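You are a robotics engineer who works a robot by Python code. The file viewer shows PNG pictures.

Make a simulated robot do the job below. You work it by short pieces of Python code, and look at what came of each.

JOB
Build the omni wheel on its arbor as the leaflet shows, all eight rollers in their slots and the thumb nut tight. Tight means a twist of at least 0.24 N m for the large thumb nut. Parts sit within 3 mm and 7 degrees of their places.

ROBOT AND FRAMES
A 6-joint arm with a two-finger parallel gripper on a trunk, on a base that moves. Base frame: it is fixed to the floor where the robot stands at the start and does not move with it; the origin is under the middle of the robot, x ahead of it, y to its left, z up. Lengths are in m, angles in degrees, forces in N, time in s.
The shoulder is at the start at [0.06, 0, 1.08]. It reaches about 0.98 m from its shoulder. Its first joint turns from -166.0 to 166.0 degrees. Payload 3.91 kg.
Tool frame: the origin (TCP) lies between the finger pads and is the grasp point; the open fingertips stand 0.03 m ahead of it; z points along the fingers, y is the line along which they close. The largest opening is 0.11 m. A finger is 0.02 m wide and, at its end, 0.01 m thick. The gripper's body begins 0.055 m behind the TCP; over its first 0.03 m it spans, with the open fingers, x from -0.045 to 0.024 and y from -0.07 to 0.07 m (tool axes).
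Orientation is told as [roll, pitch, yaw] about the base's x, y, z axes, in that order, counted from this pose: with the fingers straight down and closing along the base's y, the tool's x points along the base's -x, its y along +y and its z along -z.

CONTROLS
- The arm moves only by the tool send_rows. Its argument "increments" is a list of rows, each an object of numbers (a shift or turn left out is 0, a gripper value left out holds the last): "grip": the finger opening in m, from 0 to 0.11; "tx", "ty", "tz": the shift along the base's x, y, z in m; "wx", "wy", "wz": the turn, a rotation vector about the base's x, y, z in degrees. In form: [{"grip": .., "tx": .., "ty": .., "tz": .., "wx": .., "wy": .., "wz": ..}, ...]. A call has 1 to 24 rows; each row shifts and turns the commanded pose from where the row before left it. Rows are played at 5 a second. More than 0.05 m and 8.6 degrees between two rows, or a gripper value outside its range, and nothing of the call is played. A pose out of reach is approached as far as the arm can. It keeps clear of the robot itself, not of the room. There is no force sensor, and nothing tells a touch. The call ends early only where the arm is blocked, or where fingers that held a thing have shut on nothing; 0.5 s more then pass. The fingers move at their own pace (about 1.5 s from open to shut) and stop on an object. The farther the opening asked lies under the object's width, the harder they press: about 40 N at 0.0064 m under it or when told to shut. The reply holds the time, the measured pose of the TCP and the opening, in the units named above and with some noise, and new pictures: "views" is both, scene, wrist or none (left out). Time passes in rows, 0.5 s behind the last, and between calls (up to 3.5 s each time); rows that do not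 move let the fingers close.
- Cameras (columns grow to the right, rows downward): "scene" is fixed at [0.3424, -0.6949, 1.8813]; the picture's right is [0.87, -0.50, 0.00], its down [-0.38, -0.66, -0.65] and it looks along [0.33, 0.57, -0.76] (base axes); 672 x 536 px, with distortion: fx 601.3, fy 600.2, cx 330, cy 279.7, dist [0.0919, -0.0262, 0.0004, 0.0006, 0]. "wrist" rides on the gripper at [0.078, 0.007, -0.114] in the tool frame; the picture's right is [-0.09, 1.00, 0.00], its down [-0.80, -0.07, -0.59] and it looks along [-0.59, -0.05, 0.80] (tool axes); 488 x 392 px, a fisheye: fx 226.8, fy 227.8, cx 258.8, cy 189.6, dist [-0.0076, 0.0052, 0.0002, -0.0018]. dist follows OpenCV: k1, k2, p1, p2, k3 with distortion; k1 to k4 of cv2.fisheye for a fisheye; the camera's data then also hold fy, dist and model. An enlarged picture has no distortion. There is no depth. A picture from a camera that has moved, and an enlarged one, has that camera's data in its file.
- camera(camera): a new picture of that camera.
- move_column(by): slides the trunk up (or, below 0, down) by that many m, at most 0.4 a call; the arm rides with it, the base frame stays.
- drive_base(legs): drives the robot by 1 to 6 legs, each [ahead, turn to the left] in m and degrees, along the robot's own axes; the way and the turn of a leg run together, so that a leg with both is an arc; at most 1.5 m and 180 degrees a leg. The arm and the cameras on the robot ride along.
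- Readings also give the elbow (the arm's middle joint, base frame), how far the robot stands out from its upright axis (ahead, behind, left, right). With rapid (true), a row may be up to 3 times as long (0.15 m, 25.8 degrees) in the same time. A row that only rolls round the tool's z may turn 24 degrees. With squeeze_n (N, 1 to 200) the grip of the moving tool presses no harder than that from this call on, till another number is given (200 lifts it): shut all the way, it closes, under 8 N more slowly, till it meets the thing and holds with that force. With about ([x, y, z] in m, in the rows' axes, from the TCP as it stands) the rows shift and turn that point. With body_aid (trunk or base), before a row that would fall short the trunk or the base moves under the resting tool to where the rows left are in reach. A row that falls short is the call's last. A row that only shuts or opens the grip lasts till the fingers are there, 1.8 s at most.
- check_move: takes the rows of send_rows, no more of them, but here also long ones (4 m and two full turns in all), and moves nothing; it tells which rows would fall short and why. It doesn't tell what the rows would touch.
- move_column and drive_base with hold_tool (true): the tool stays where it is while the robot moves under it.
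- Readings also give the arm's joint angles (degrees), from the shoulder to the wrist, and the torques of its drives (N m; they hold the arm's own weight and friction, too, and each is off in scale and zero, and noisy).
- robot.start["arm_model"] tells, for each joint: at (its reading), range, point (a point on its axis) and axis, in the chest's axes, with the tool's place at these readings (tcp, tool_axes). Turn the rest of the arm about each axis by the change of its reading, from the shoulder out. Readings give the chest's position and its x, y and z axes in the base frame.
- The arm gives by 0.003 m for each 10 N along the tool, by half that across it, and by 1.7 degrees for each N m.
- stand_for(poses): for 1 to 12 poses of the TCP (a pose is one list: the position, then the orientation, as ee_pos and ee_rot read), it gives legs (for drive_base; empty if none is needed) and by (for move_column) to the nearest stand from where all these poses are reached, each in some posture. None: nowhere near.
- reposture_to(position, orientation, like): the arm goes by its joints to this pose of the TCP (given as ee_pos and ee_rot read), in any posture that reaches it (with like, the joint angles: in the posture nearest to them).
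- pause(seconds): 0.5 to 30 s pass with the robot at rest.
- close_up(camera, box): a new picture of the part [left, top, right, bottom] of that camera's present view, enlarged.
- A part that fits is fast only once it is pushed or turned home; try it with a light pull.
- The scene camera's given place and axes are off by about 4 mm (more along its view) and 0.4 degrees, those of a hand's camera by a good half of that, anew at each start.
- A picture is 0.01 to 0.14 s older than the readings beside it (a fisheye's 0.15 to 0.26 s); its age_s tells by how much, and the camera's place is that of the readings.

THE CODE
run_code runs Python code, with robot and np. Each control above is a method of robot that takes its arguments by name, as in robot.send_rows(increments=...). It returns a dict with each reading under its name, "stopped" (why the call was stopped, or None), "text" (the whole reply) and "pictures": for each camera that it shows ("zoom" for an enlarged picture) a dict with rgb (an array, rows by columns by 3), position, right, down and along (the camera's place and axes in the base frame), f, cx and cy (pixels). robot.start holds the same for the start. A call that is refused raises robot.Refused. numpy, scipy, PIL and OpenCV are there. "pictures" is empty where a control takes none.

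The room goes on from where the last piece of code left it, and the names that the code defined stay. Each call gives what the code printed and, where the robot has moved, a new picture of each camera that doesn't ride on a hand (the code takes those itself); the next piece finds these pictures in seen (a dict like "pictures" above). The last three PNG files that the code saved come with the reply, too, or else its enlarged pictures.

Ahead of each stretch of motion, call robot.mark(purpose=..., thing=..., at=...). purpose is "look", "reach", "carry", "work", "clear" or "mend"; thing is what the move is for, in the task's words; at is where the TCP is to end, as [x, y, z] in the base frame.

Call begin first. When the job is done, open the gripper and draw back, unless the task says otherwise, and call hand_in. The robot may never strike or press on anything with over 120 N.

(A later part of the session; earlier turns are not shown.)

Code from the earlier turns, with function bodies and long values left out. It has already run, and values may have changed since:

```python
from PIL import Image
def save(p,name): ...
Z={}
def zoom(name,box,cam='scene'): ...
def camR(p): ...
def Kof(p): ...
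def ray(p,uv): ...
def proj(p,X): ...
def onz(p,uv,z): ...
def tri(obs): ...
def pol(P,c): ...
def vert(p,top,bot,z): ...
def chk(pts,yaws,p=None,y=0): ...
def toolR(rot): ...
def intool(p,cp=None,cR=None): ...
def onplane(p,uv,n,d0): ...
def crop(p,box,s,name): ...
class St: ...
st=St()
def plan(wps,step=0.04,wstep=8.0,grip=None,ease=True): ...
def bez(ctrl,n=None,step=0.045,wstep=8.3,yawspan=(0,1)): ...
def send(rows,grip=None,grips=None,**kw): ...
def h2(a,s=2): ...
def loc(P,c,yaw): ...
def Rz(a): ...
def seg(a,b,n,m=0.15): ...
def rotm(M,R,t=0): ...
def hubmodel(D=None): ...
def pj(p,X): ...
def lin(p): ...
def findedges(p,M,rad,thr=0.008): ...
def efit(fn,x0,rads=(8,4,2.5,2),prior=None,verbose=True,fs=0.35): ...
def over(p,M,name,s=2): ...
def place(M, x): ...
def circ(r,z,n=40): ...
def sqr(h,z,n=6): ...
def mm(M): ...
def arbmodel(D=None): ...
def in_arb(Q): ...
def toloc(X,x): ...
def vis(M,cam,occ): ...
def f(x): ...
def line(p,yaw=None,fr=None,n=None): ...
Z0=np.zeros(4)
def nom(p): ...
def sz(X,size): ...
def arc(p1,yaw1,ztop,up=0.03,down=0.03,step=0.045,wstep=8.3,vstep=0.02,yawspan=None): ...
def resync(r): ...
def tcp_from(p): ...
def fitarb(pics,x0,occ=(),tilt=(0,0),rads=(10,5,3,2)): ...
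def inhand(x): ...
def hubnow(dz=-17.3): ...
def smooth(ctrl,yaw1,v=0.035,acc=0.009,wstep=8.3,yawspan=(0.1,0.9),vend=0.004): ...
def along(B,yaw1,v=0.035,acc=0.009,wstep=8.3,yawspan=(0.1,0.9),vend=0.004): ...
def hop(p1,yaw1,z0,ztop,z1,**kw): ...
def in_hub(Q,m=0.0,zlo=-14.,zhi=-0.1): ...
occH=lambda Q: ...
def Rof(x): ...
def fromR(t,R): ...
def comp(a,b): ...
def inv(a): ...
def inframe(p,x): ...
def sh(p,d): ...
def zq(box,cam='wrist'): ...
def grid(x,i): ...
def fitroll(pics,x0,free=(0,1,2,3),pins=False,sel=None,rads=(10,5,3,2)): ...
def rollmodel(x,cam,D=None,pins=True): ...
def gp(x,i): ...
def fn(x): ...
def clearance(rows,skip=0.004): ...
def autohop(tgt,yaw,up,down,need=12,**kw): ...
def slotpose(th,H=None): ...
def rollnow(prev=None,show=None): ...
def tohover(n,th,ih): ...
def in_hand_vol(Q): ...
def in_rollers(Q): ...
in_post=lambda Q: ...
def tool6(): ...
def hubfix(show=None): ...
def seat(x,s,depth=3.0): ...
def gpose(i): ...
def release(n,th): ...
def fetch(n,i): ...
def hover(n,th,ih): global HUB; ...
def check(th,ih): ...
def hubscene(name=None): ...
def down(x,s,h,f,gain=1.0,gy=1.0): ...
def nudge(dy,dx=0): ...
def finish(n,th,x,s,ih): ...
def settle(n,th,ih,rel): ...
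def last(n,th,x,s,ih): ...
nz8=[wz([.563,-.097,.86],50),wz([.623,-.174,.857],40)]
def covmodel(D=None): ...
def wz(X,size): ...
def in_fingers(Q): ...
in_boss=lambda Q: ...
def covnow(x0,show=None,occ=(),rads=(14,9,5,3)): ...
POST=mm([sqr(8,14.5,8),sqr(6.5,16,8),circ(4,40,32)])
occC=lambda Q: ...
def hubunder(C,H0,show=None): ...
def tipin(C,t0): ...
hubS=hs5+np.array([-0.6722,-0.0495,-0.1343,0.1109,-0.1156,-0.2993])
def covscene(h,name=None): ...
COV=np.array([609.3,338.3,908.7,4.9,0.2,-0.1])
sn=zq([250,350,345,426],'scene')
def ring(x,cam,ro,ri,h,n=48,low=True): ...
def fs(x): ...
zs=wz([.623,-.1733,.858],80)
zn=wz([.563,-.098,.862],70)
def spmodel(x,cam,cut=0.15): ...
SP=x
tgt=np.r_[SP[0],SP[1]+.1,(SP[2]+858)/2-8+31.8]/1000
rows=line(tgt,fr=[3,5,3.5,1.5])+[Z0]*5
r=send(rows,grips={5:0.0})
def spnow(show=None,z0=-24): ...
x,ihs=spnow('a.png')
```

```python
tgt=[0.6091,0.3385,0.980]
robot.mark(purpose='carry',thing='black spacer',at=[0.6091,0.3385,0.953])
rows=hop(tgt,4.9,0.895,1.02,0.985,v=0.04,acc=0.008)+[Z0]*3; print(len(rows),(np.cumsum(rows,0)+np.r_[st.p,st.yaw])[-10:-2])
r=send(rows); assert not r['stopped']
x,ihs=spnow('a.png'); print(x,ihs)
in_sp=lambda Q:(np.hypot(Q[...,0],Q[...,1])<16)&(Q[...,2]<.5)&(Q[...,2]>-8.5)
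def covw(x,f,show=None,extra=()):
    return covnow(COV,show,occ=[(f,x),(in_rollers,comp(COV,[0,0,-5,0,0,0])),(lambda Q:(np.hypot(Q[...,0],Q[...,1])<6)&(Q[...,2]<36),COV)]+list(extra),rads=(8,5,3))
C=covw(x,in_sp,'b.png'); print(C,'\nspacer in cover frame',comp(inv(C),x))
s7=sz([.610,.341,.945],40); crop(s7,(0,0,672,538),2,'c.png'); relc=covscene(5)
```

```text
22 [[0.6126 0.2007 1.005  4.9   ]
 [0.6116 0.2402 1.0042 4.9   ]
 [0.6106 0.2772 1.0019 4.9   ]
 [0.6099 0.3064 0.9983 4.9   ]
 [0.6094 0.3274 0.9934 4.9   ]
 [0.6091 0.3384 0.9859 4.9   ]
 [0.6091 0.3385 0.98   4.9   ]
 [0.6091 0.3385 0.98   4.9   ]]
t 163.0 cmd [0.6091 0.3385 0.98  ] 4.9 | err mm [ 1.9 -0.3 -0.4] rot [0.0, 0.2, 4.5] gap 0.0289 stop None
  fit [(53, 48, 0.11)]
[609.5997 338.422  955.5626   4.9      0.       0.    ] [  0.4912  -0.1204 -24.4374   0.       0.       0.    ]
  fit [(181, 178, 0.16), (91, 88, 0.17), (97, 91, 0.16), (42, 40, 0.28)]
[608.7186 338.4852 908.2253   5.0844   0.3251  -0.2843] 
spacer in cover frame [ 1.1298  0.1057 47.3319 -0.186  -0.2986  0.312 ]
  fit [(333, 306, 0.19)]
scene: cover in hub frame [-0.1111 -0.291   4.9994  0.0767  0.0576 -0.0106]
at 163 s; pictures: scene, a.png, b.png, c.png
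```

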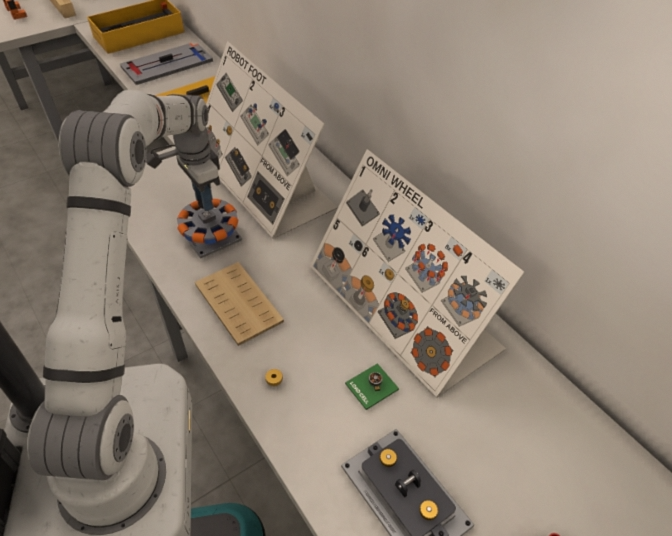

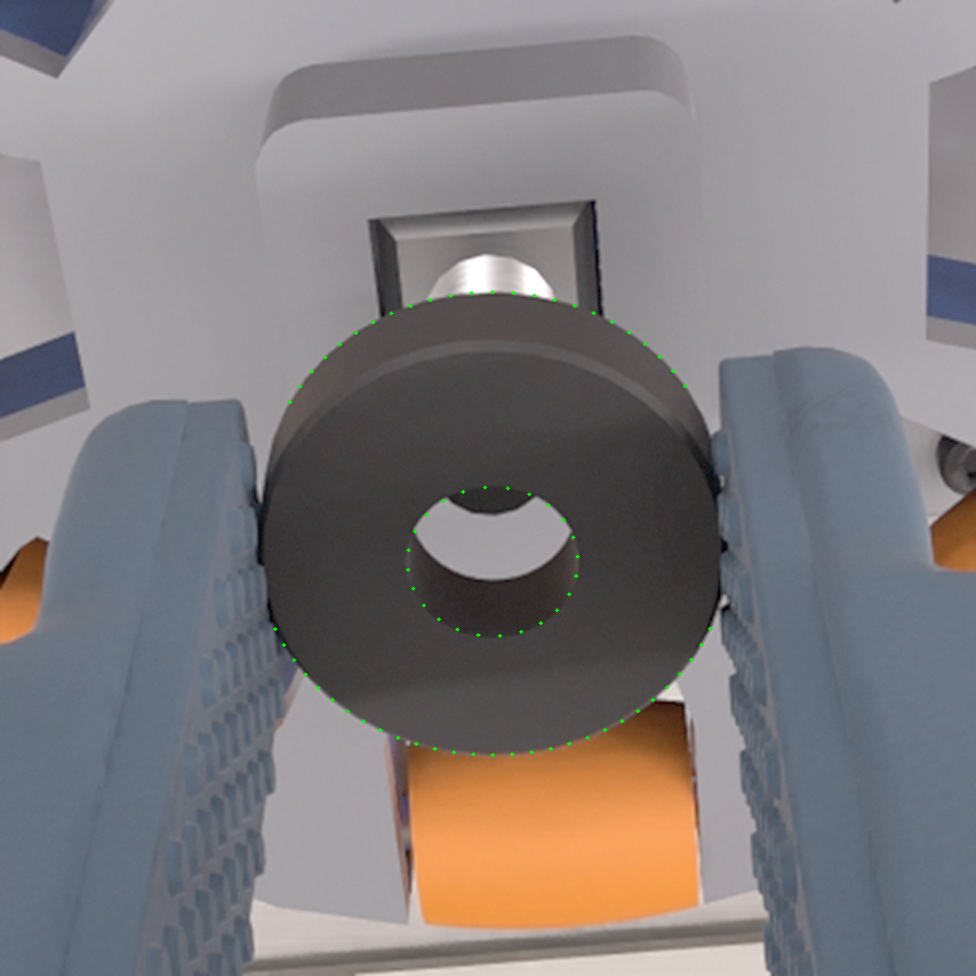

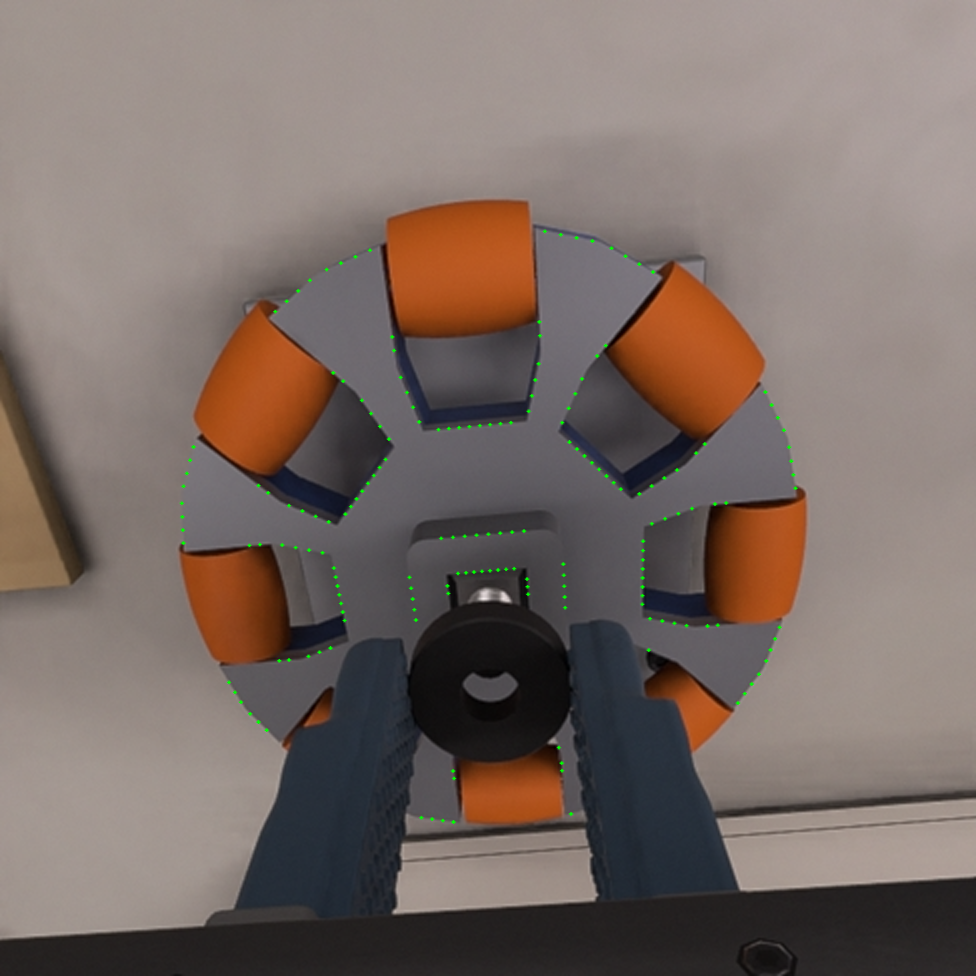

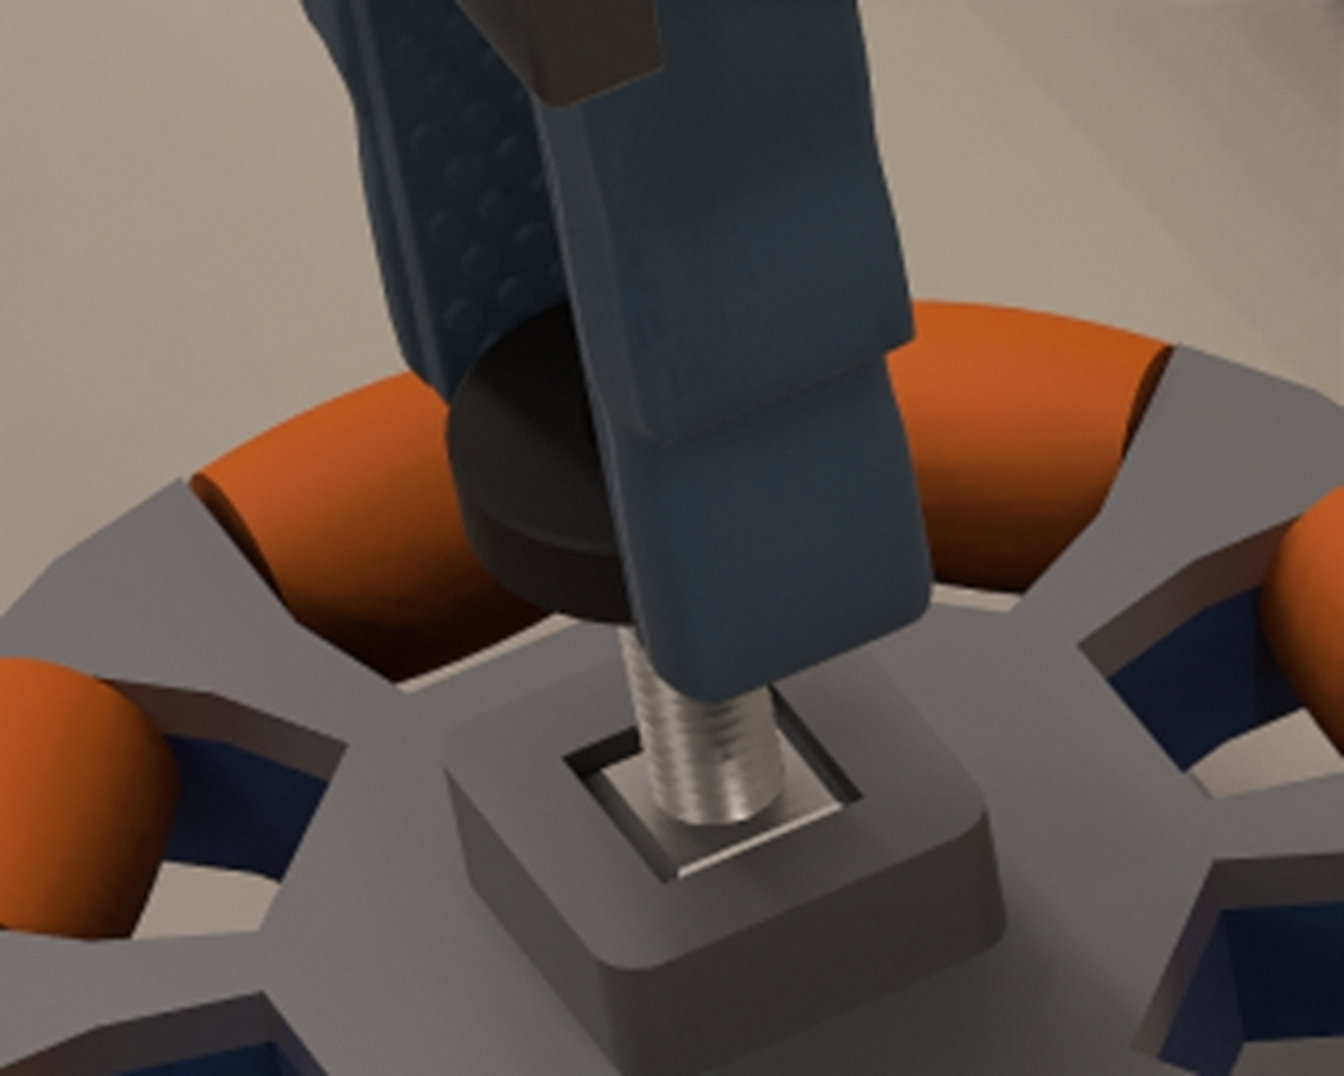

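```python
covSc=comp(hubS,relc); pS=inframe(s7,covSc); pW=inframe(spnow.z,C)
rel=comp(inv(C),x)
Ms=spmodel(rel,pS['position'],.05); keep=pj(pS,Ms[:,:3]); keep=keep[:,0]<(280+(keep[:,1]-150)*.19)
Ml=spmodel([0,0,0,0,0,0],pS['position']-rel[:3]/1000,.05)[keep]
t=efit(lambda t:[(pW,spmodel(list(t)+list(rel[3:]),pW['position'],.3)),(pS,place(Ml,list(t)+[0]))],rel[:3],rads=(4,2,2)); print(t)
PC=POST-[0,0,.005,0,0,0]; v=vis(PC,pW['position'],[(in_sp,rel)]); v[:32]=False
v2=vis(PC,pS['position'],[(in_sp,rel),(lambda Q:(np.hypot(Q[...,0],Q[...,1])<5.5)&(Q[...,2]<36),np.zeros(6))]); v2[:32]=False
ao=efit(lambda t:[(pW,place(PC[v],[t[0],t[1],0,0])),(pS,place(PC[v2],[t[0],t[1],0,0]))],[0.2,0],rads=(3,2)); print('arbor in cover frame',ao)
over(pW,place(PC,[ao[0],ao[1],0,0]),'a.png'); over(pS,np.vstack([place(PC,[ao[0],ao[1],0,0]),place(Ml,list(t)+[0])]),'b.png')
```

```text
fit [(53, 41, 0.28), (24, 14, 0.5)]
[ 0.9445  0.1376 47.7651]
  fit [(13, 10, 0.2), (22, 22, 0.16)]
arbor in cover frame [0.3839 0.0215]
at 163 s; pictures: a.png, b.png
```

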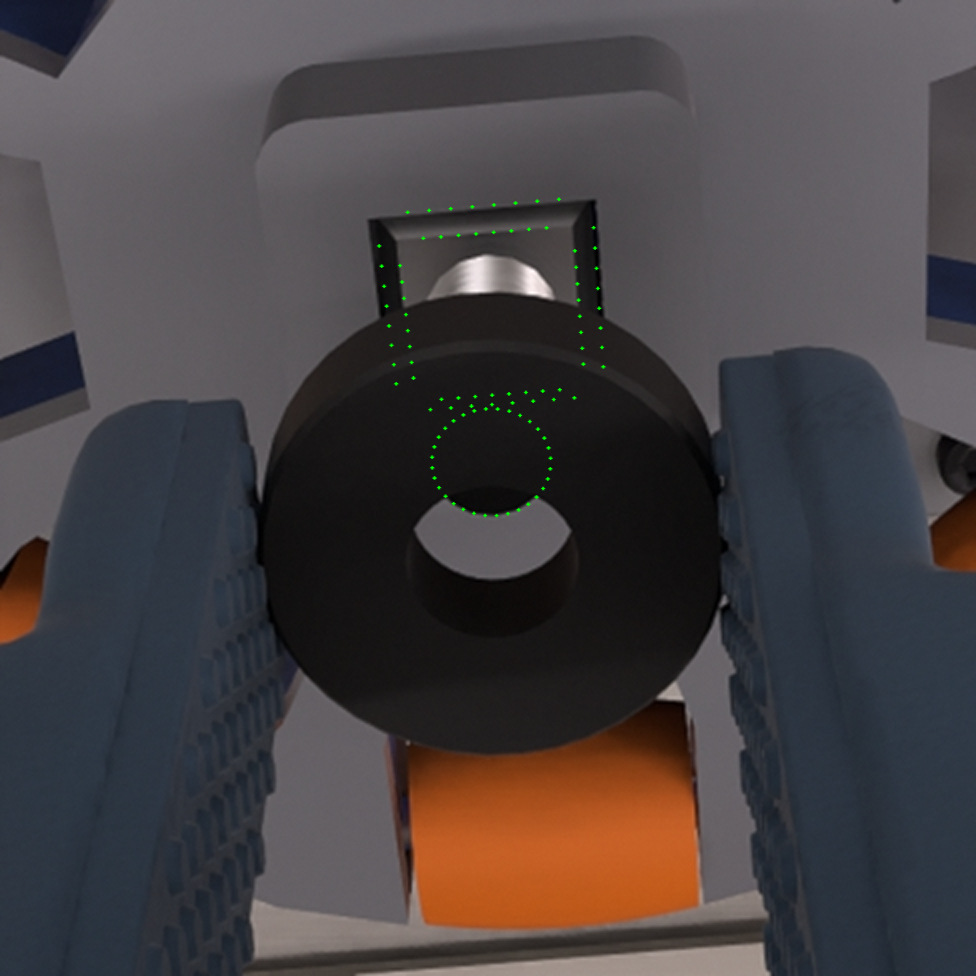

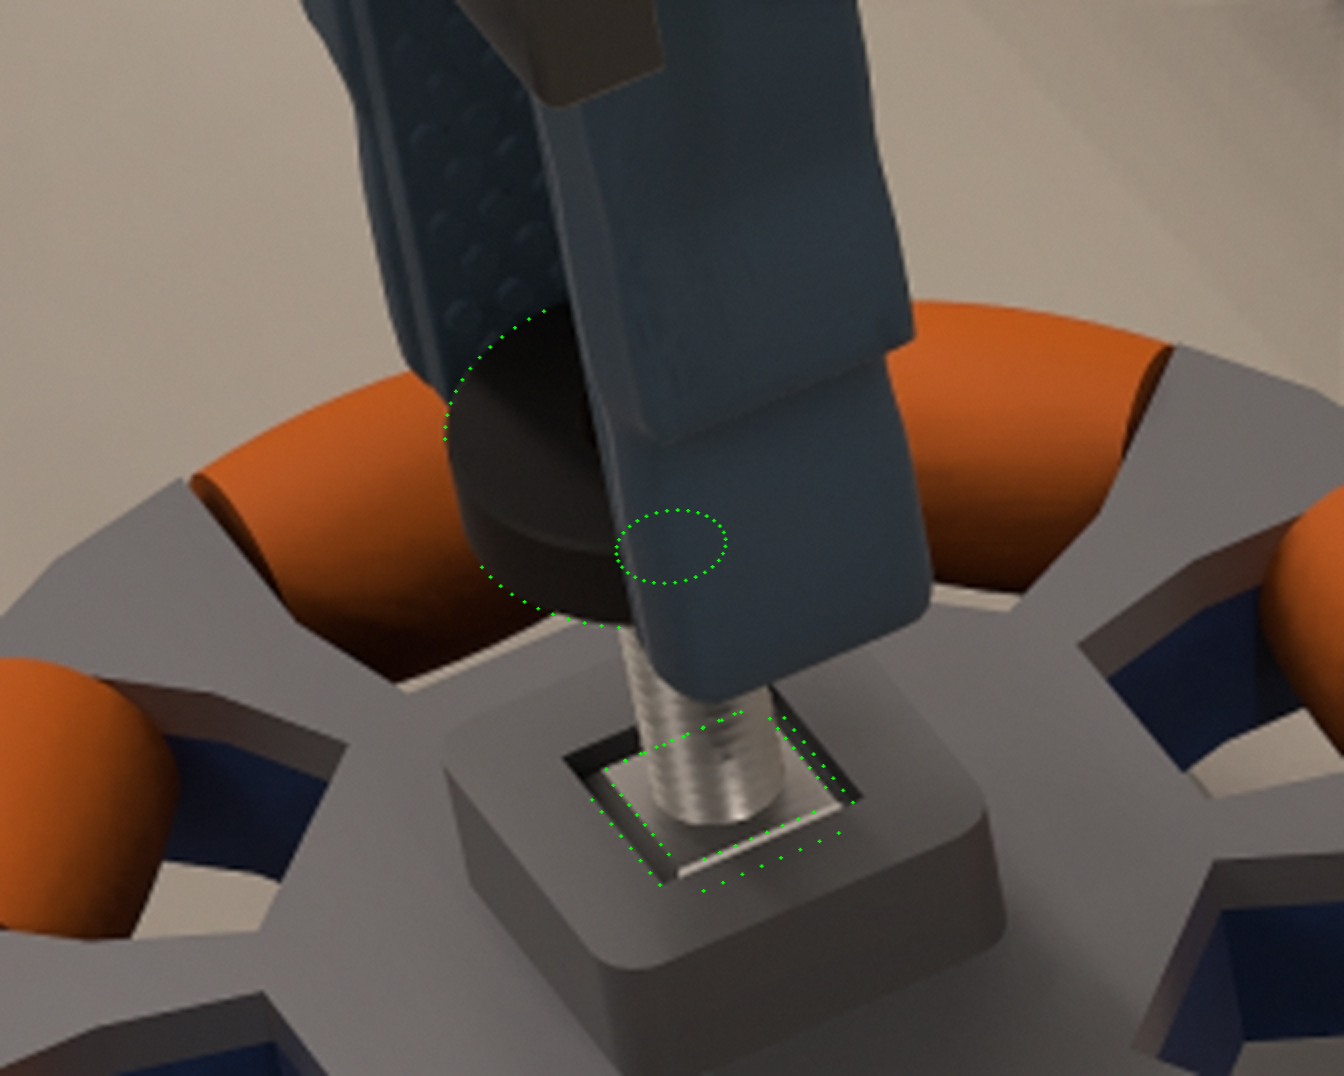

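```python
R_=lambda L:[np.r_[np.array(d[:3])/1000,d[3] if len(d)>3 else 0] for d in L]
r=send(R_([(-.45,-.1,-1),(-.15,-.02,-1.7),(0,0,-1.8),(0,0,-1.8),(0,0,-1.7),(0,0,-1)])+[Z0,Z0]); print(r['joint torques'])
x,ih2=spnow('a.png'); C=covw(x,in_sp); rel=comp(inv(C),x); print(ih2,C,'\nspacer in cover frame',rel)
assert rel[2]<40 and np.abs(ih2-ihs).max()<.6
dz=rel[2]+.3-20.0; dxy=-(rel[:2]-[.1,0]-[.33,.02])*.6+[.08,.1]
f=np.array([1.5,3.5,4.5,4.5,3,1.3]); f=f/f.sum()
r=send(R_([(dxy[0]*(i==0),dxy[1]*(i==0),-dz*k) for i,k in enumerate(f)])+[Z0,Z0]); print(r['joint torques'])
x,ih2=spnow('b.png'); C=covw(x,in_sp); rel=comp(inv(C),x); print(ih2,C,'\nspacer in cover frame',rel); save(sz([.610,.341,.925],50),'c.png')
```

```text
t 164.7 cmd [0.6085 0.3384 0.971 ] 4.9 | err mm [ 1.4 -0.9 -0.1] rot [0.0, 0.2, 4.5] gap 0.0289 stop None
[-0.63, -25.19, -0.5, -8.16, -0.07, -0.11, 0.09]
  fit [(52, 51, 0.12)]
  fit [(177, 166, 0.16), (85, 81, 0.12), (87, 81, 0.14), (36, 35, 0.1)]
[  0.4362  -0.116  -24.3452   0.       0.       0.    ] [608.8931 338.6115 908.3634   5.0854   0.4119  -0.2149] 
spacer in cover frame [ 0.1912 -0.0518 38.2921 -0.187  -0.3912  0.2505]
t 166.4 cmd [0.6087 0.3385 0.9524] 4.9 | err mm [ 1.3 -0.8  0.5] rot [0.0, 0.2, 4.5] gap 0.0289 stop None
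[-0.64, -24.27, -0.57, -7.79, -0.03, 0.14, 0.04]
  fit [(53, 52, 0.1)]
  fit [(160, 150, 0.14), (65, 61, 0.1), (70, 64, 0.17), (29, 27, 0.2)]
[  0.4355  -0.1161 -24.3355   0.       0.       0.    ] [608.9755 338.5063 908.5926   5.0902   0.3427  -0.2875] 
spacer in cover frame [ 0.293   0.0289 19.4786 -0.192  -0.3158  0.3168]
at 166 s; pictures: scene, a.png, b.png, c.png
```

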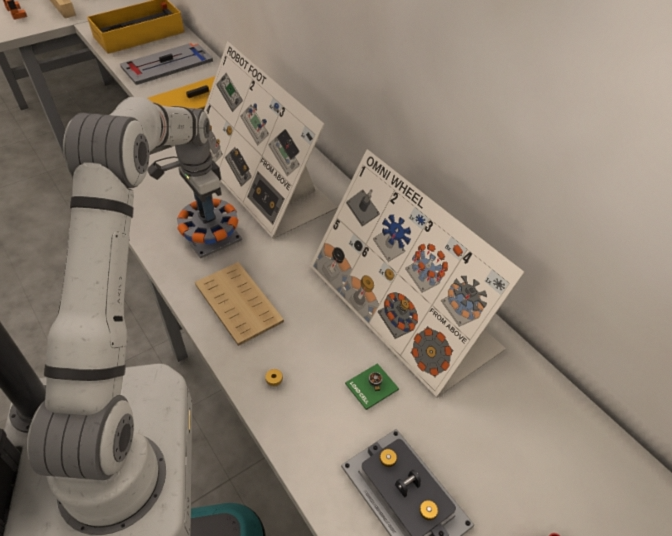

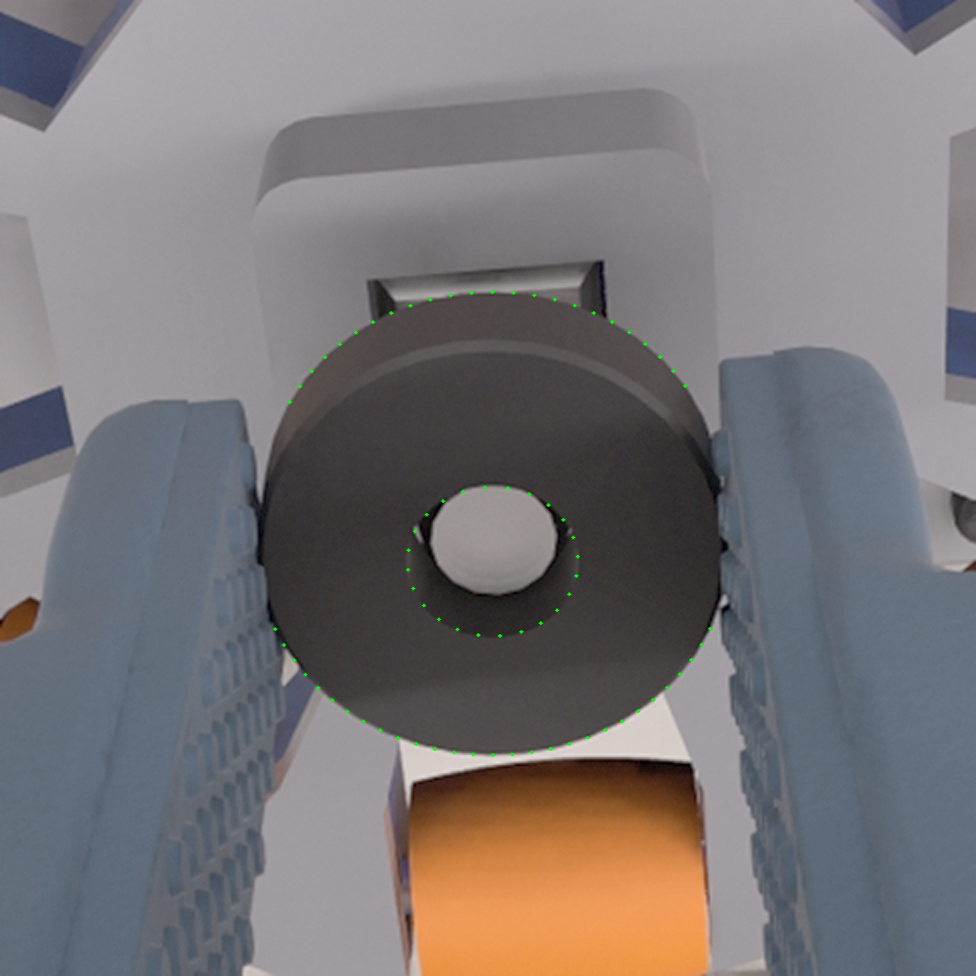

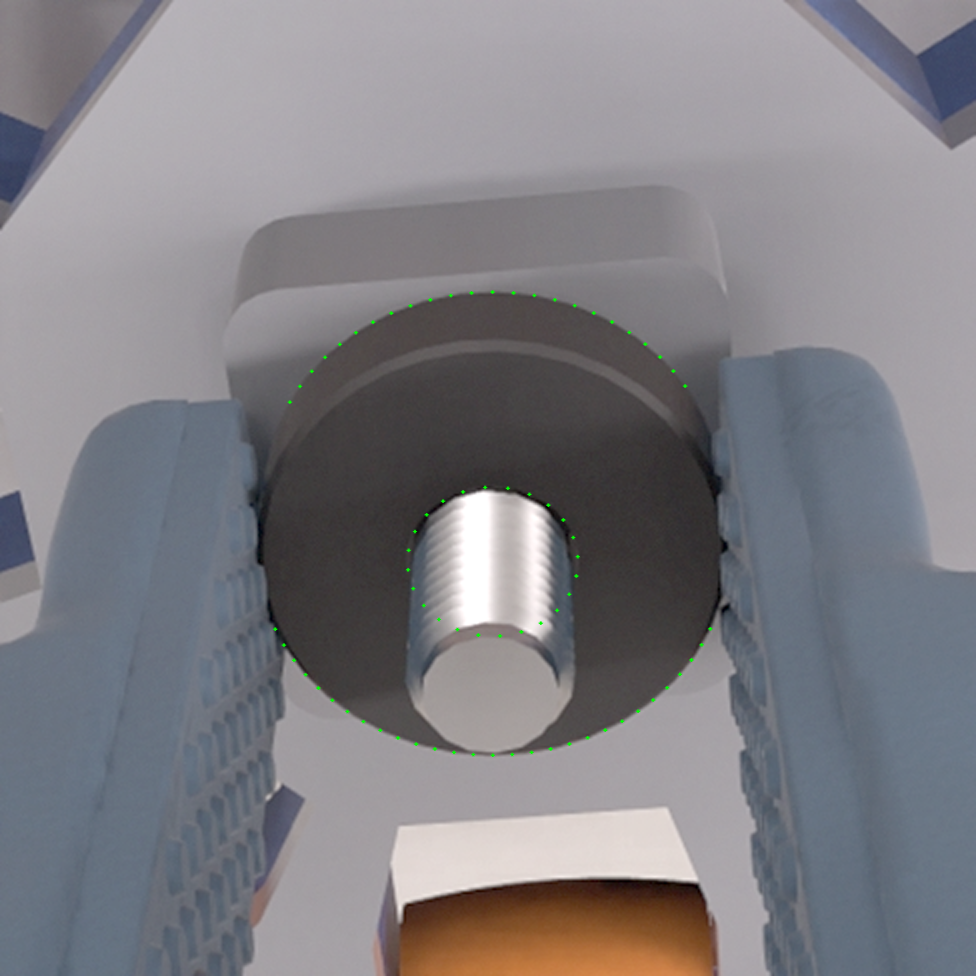

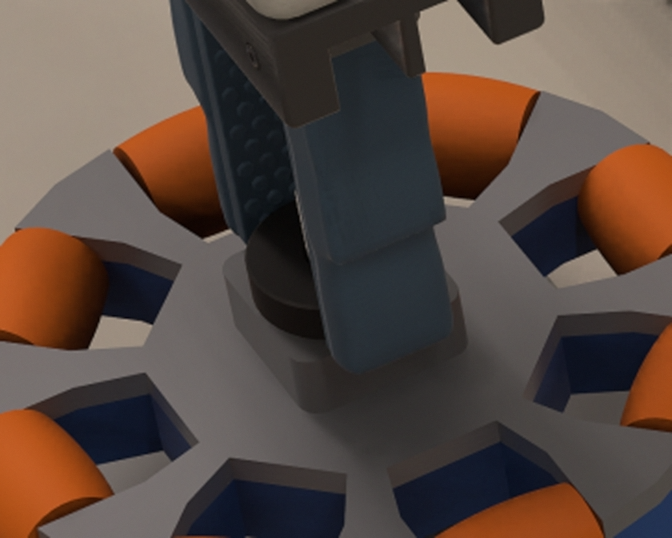

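```python
pk=[(501,243),(581,248),(643,282),(685,342),(699,418),(690,505),(656,590),(600,668),(533,731),(460,771),(385,790),(317,787),(260,759),(218,714),(197,647),(198,570),(221,485),(267,400),(336,326),(416,273)]
Pn=onz(zn,h2(pk),0.8635); c=Pn.mean(0); q=pol(Pn,c); print(c,q[:,0].mean(),q[:,1]%18)
def nutmodel(x,cam,rp=16.3,rv=15.5,ri=5.3,h=None):
    e=np.vstack([seg((rp,0,0),(rv*np.cos(np.pi/20),s*rv*np.sin(np.pi/20),0),2,.33) for s in(1,-1)])
    M=[rotm(e,Rz(18*k)) for k in range(20)]+[circ(ri,0,36)]
    if h is not None:
        c=toloc(np.array(cam),x); ph=np.arctan2(c[1],c[0]); B=circ(ri,-h,60); M.append(B[np.cos(np.arctan2(B[:,1],B[:,0])-ph)<-.85])
    return place(mm(M),x)
y0=np.degrees(np.angle(np.exp(1j*np.radians(q[:,1]*20)).mean()))/20
x=efit(lambda x:[(zn,nutmodel([x[0],x[1],863.5,x[2]],zn['position'],*x[3:]))],[c[0]*1000,c[1]*1000,y0,q[:,0].mean(),q[:,0].mean()-.9,5.3],rads=(3,2,1.5)); print(x); NT=x
pb=ray(zn,h2([(415,532)]))[0]; 
for h in(12,13,14,15,16): print(h,np.linalg.norm(onz(zn,h2([(415,532),(425,490),(385,570)]),(863.5-h)/1000)[:,:2]*1000-x[:2],axis=1))
print(vert(zn,h2((262,397)),h2((205,388)),0.863),vert(zn,h2((216,482)),h2((160,470)),0.863))
over(zn,nutmodel([x[0],x[1],863.5,x[2]],zn['position'],*x[3:],h=14),'a.png')
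robot.mark(purpose='clear',thing='black spacer',at=list(st.p+[0,0,.035]))
r=robot.send_rows(increments=[dict(grip=0.044)]); st.r=r; print(r['finger_gap'])
psi=(NT[2]+9)%18+108; psi-=18*(psi>120); print(psi)
tgt=[NT[0]/1000,NT[1]/1000,0.901]
robot.mark(purpose='reach',thing='thumb nut',at=tgt[:2]+[0.8835])
rows=hop(tgt,psi,0.980,1.035,0.92,v=0.047,acc=0.011)+[Z0]*3; print(len(rows))
r=send(rows)
zn2=wz(np.r_[NT[:2],861]/1000,85); crop(zn2,(0,0,488,488),2,'b.png')
```

```text
[ 0.5609 -0.0968  0.8635] 16.665 [6.9 6.6 7.  6.7 7.1 6.7 6.9 6.6 6.5 6.7 6.2 6.2 5.9 6.4 6.2 6.6 6.8 6.8 6.6 6.8]
  fit [(116, 116, 0.06)]
[560.8914 -96.773    6.6232  16.6728  15.9892   5.3783]
12 [4.4039 4.4967 4.4772]
13 [4.9315 4.939  4.9094]
14 [5.459  5.3958 5.3577]
15 [5.9866 5.8636 5.8183]
16 [6.5141 6.3401 6.2886]
(array([ 0.5526, -0.1115,  0.863 ]), np.float64(-0.010017784910511529), array([-0.035 ,  0.2338])) (array([ 0.5575, -0.1132,  0.863 ]), np.float64(-0.010511281401905492), array([ 0.2739, -1.0737]))
0.0439
105.62318523577862
20
t 171.9 cmd [ 0.5609 -0.0968  0.901 ] 105.62 | err mm [ 1.   0.1 -0.6] rot [0.3, 0.3, 105.5] gap 0.0439 stop None
at 172 s; pictures: scene, a.png, b.png
```

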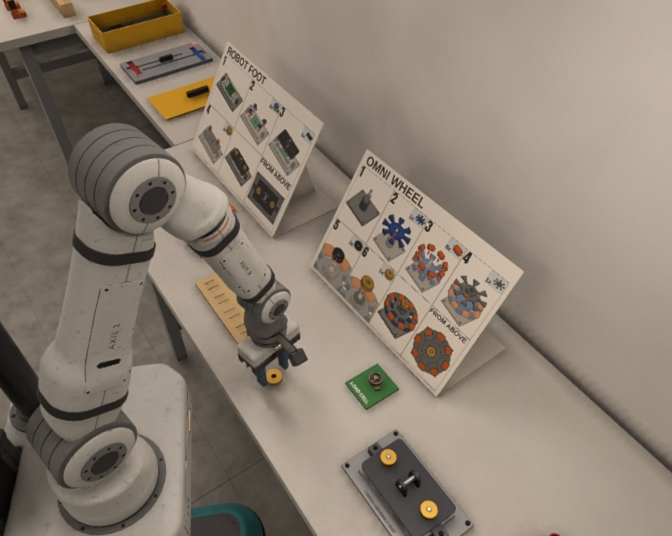

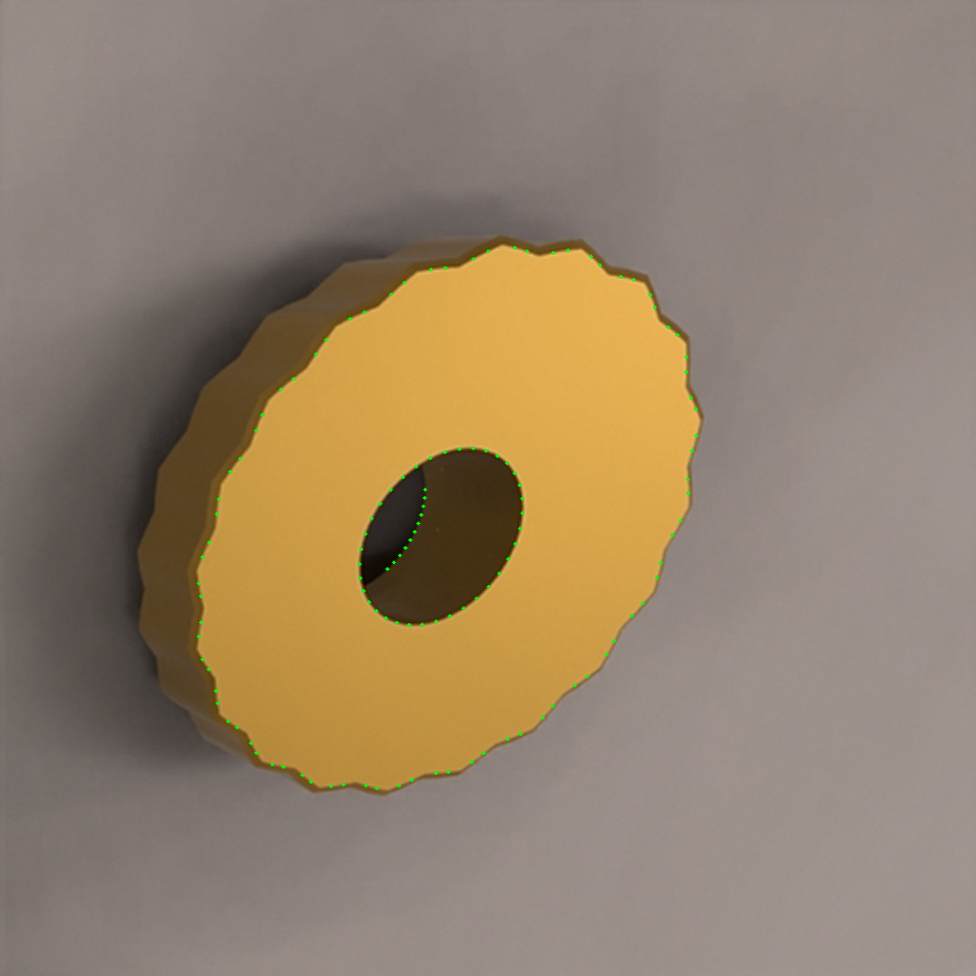

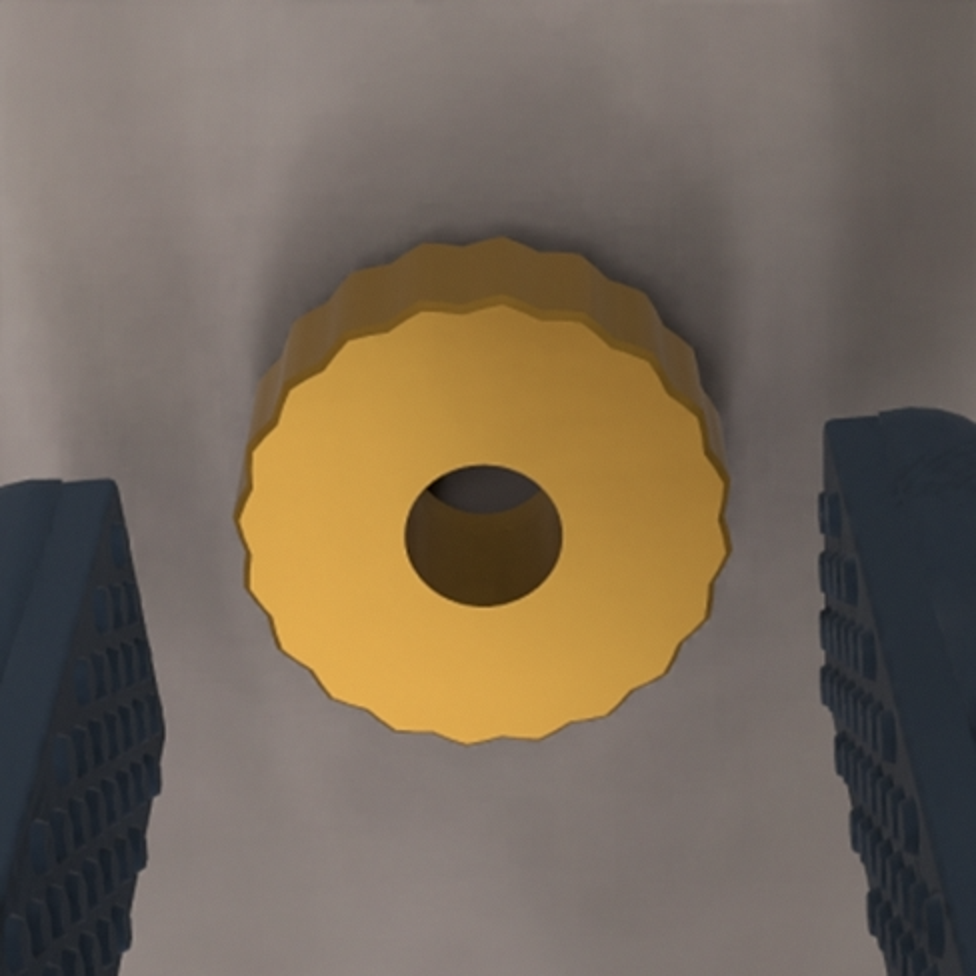

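```python
ND=(16.62,15.94,5.36)
def nutnow(x0,show=None,tilt=False,rads=(14,8,4),held=True):
    x0=np.array(x0,float); z=wz(x0[:3]/1000-Rz(st.yaw)@[.003,0,0],90); nutnow.z=z
    HO=mm([circ(ND[2],0,36)])
    c=efit(lambda x:[(z,place(HO,[x[0],x[1],x0[2],0]))],x0[:2],rads=rads,verbose=False)
    best=None
    for dz in(-2,0,2):
      d=np.r_[c,x0[2]]-z['position']*1000; cc=np.r_[c,x0[2]]+d/d[2]*dz
      for y in x0[3]+np.arange(-9,9,1.5):
        M=nutmodel([*cc,y,0,0],None,*ND)[:80]; ok,q,n=findedges(z,M,3); e=np.abs(((pj(z,M[:,:3])-q)*n).sum(1)); sc=np.where(ok,np.minimum(e,2),2).mean()
        if best is None or sc<best[0]: best=(sc,[*cc,y])
    M=nutmodel(best[1]+[0,0],None,*ND); v=vis(M,z['position'],[(in_fingers,tool6())])
    if tilt: x=efit(lambda x:[(z,nutmodel(x,None,*ND)[v])],best[1]+[0,0],rads=(3,2,1.5))
    else: x=np.r_[efit(lambda x:[(z,nutmodel(list(x)+[0,0],None,*ND)[v])],best[1],rads=(3,2,1.5)),0,0]
    if show: over(z,nutmodel(x,None,*ND)[v],show)
    return x,comp(inv(tool6()),x)
N,ihn=nutnow([NT[0],NT[1],863.5,st.yaw+9,0,0]); print(N,ihn)
assert abs(N[2]-863.8)<2.5 and np.abs(ihn[:2]).max()<4
tgt=np.r_[N[:2]+(Rz(st.yaw)@[0,.11,0])[:2],(N[2]+863.8)/2+19]/1000
r=send(line(tgt,fr=[3.5,7,5.5,2])+[Z0]*5,grips={5:0.0}); print(r['joint torques'],r['joint angles'])
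N,ihn=nutnow(N,'a.png',tilt=True); print(N,ihn)
```

```text
fit [(116, 116, 0.07)]
[560.7055 -96.5502 864.0655 114.4089   0.       0.    ] [  0.2646   0.119  -36.9345   8.7857   0.       0.    ]
t 174.3 cmd [ 0.5606 -0.0966  0.8829] 105.62 | err mm [ 1.1 -0.2  1. ] rot [0.4, 0.3, 105.5] gap 0.0328 stop None
[-0.56, -13.9, -0.72, -4.15, -0.05, -0.26, 0.06] [-35.5, 23.1, 0.0, 140.8, -1.2, 16.3, -90.4]
  fit [(101, 101, 0.07)]
[560.7827 -96.6553 863.7947 114.4735   0.0972   0.0767] [ -0.122   -0.156  -19.138    8.8502   0.0477  -0.1143]
at 174 s; pictures: scene, a.png
```

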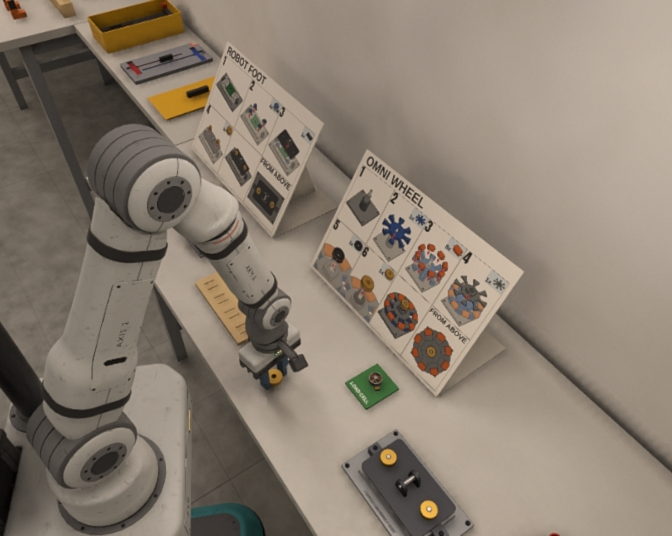

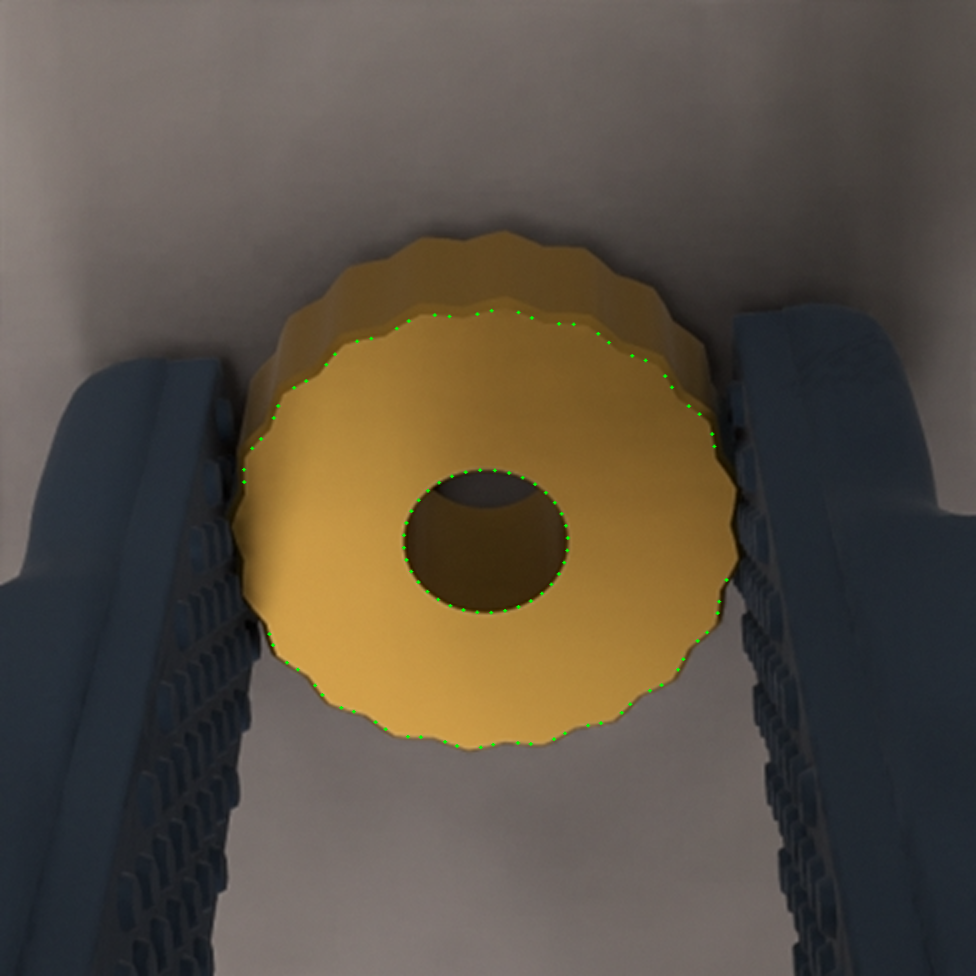

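```python
COV=np.array([608.9,338.5,908.4,5.05,0.2,-0.2])
tgt=[0.6093,0.3384,0.980]
robot.mark(purpose='carry',thing='thumb nut',at=[0.6093,0.3384,0.973])
rows=hop(tgt,215,0.897,1.02,0.985,v=0.04,acc=0.008)+[Z0]*3; print(len(rows))
r=send(rows); assert not r['stopped']; print(r['joint angles'],r['joint torques'],r["joints allow a turn about the tool's z of"])
N,ih2=nutnow(comp(tool6(),ihn),'a.png',tilt=True); print(N,ih2)
in_nut=lambda Q:(np.hypot(Q[...,0],Q[...,1])<18)&(Q[...,2]<.5)&(Q[...,2]>-11)
def covn(N,show=None): return covw(N,in_nut,show,[(in_sp,comp(COV,[.3,0,20,0,0,0]))])
C=covn(N,'b.png'); rel=comp(inv(C),N); print(C,'\nnut in cover frame',rel); save(sz([.610,.341,.94],50),'c.png')
```

```text
21
t 178.6 cmd [0.6093 0.3384 0.98  ] 215.0 | err mm [ 1.3  1.4 -0.1] rot [0.1, 0.4, -145.5] gap 0.0328 stop None
[-76.0, 42.4, 0.0, 79.7, -0.2, 57.5, -160.1] [-0.49, -25.96, -0.16, -8.1, -0.06, -0.08, 0.1] [330.0, -10.0]
  fit [(98, 91, 0.17)]
[ 609.1058  338.4823  960.5849 -136.2022   -0.4157    0.5638] [  0.1119  -0.1788 -19.4151   8.7997   0.0171  -0.7003]
  fit [(159, 150, 0.15), (94, 76, 0.28), (87, 79, 0.15), (41, 39, 0.18)]
[607.5991 336.7447 908.5722   5.1198  -0.4034   0.2273] 
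nut in cover frame [   1.4176    1.2498   52.0292 -141.3196    0.0177    0.3362]
at 179 s; pictures: scene, a.png, b.png, c.png
```

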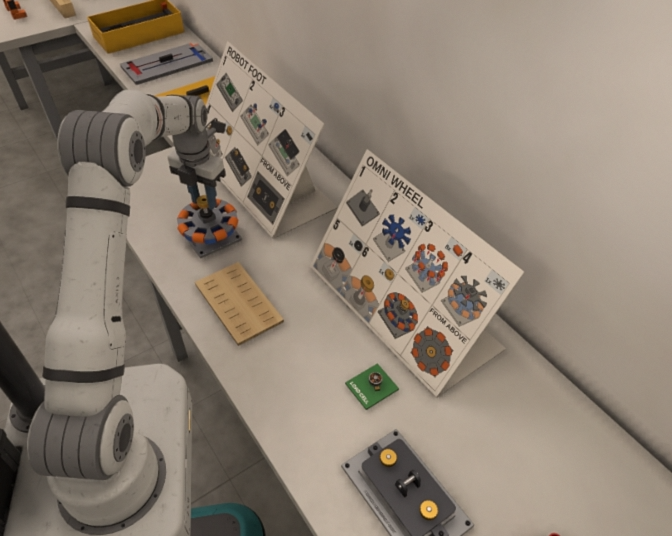

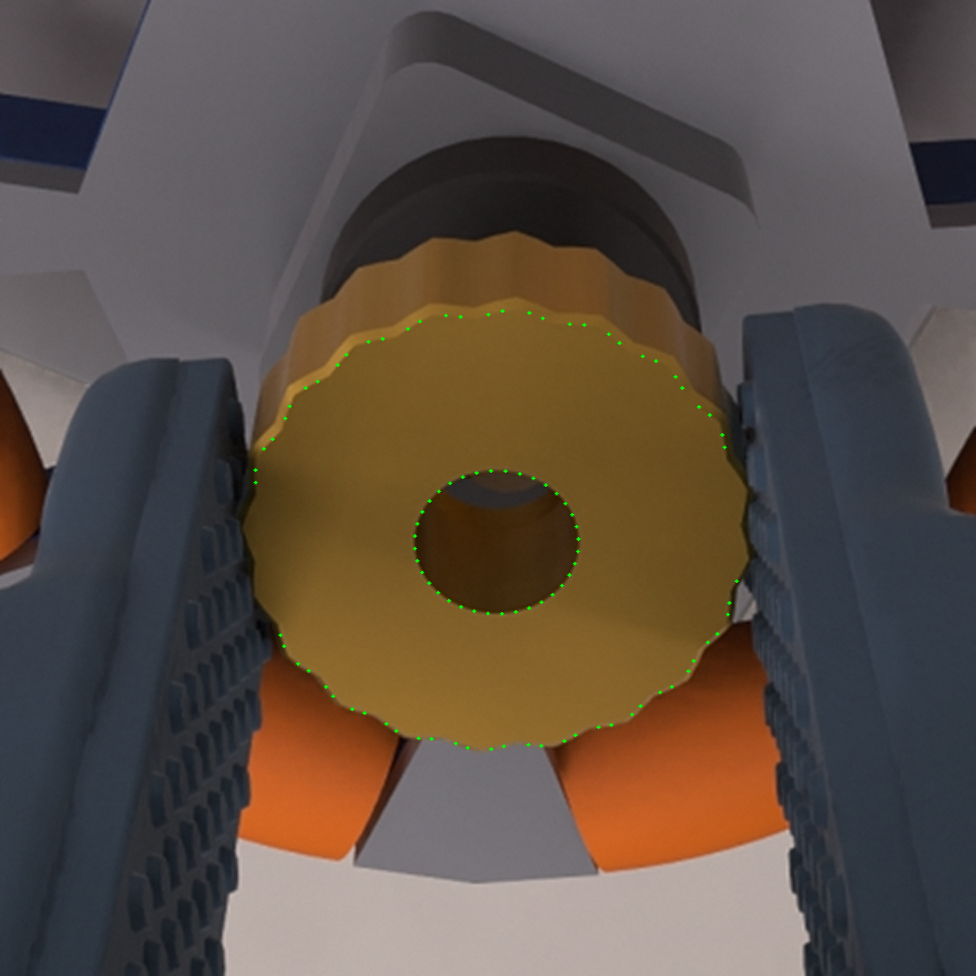

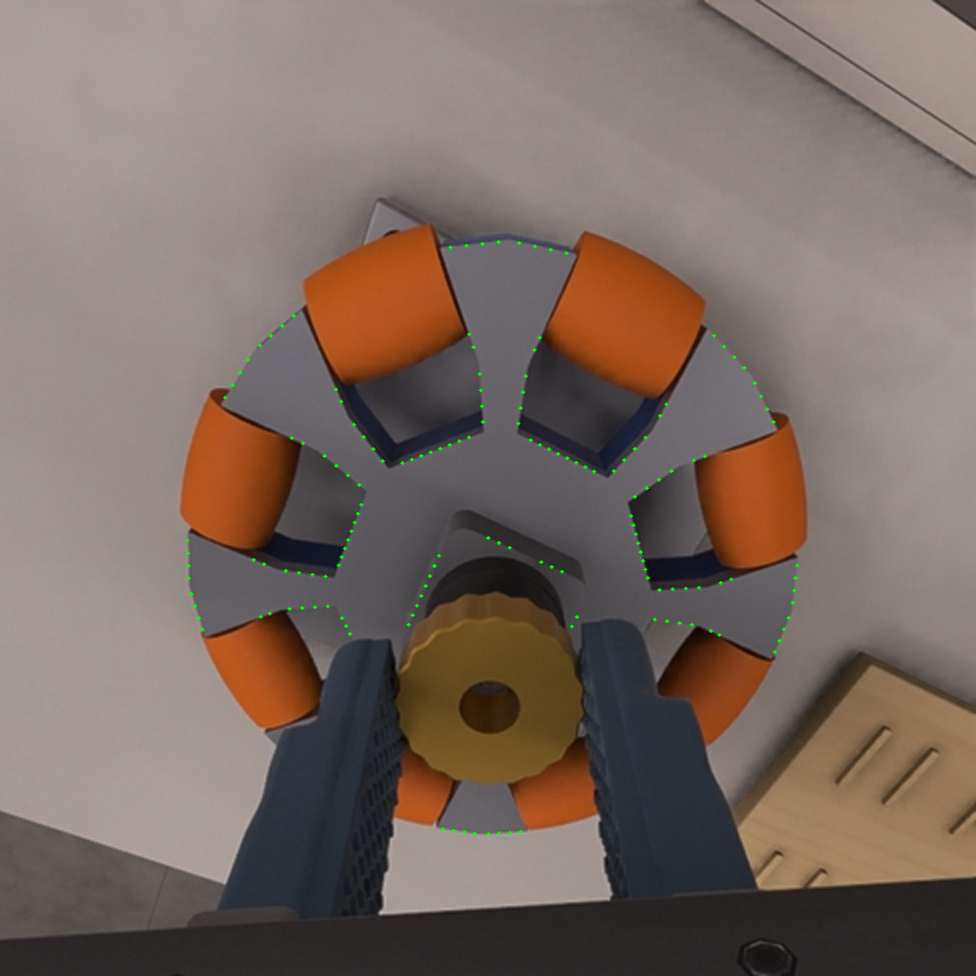

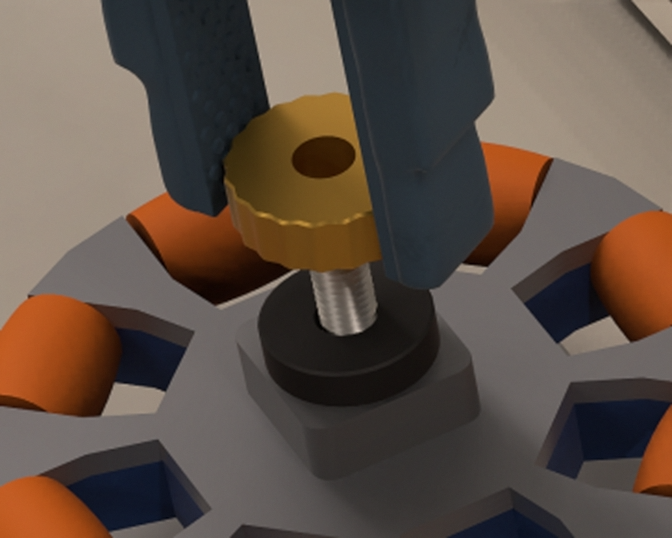

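```python
d=Rz(5.1)@[-1.15,-1.3,0]*.9
r=send(R_([(d[0]*.7,d[1]*.7,-1),(d[0]*.3,d[1]*.3,-1)])+[Z0,Z0])
HO=mm([circ(ND[2],0,36)])
def nutstate(show=True,ih=None):
    global COV
    N,ih2=nutnow(comp(tool6(),ihn if ih is None else ih),'a.png' if show else None,tilt=False); C=covn(N); rel=comp(inv(C),N)
    s=inframe(sz([.610,.341,.94],50),covSc); w=inframe(nutnow.z,C)
    t=efit(lambda t:[(p,place(HO,list(t)+[0])) for p in (s,w)],rel[:3],rads=(3,2))
    if show: over(s,place(HO,list(t)+[0]),'c.png')
    print('in hand',ih2[:4],'cover',C,'\nnut in cover frame: wrist',rel[:4],'both',t,'\ntorques',st.r['joint torques'],'j7',st.r['joint angles'][6]); COV=np.r_[C[:4],0,0]
    return N,C,rel,t,ih2
N,C,rel,t,ih2=nutstate()
```

```text
t 179.5 cmd [0.6084 0.3371 0.978 ] 215.0 | err mm [ 1.2  2.  -0.2] rot [0.1, 0.4, -145.5] gap 0.0328 stop None
  fit [(98, 80, 0.2)]
  fit [(159, 158, 0.17), (94, 79, 0.2), (87, 79, 0.17), (41, 38, 0.21)]
  fit [(30, 17, 0.4), (36, 36, 0.06)]
in hand [ -0.1458  -0.1635 -18.9732   8.8737] cover [607.699  337.4406 908.8093   5.1593  -0.3496   0.1388] 
nut in cover frame: wrist [   0.5409   -0.4373   50.2177 -141.2865] both [ 0.6557 -0.3877 50.3825] 
torques [-0.57, -25.48, -0.34, -8.81, -0.05, -0.1, 0.1] j7 -160.1
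at 180 s; pictures: scene, a.png, c.png
```

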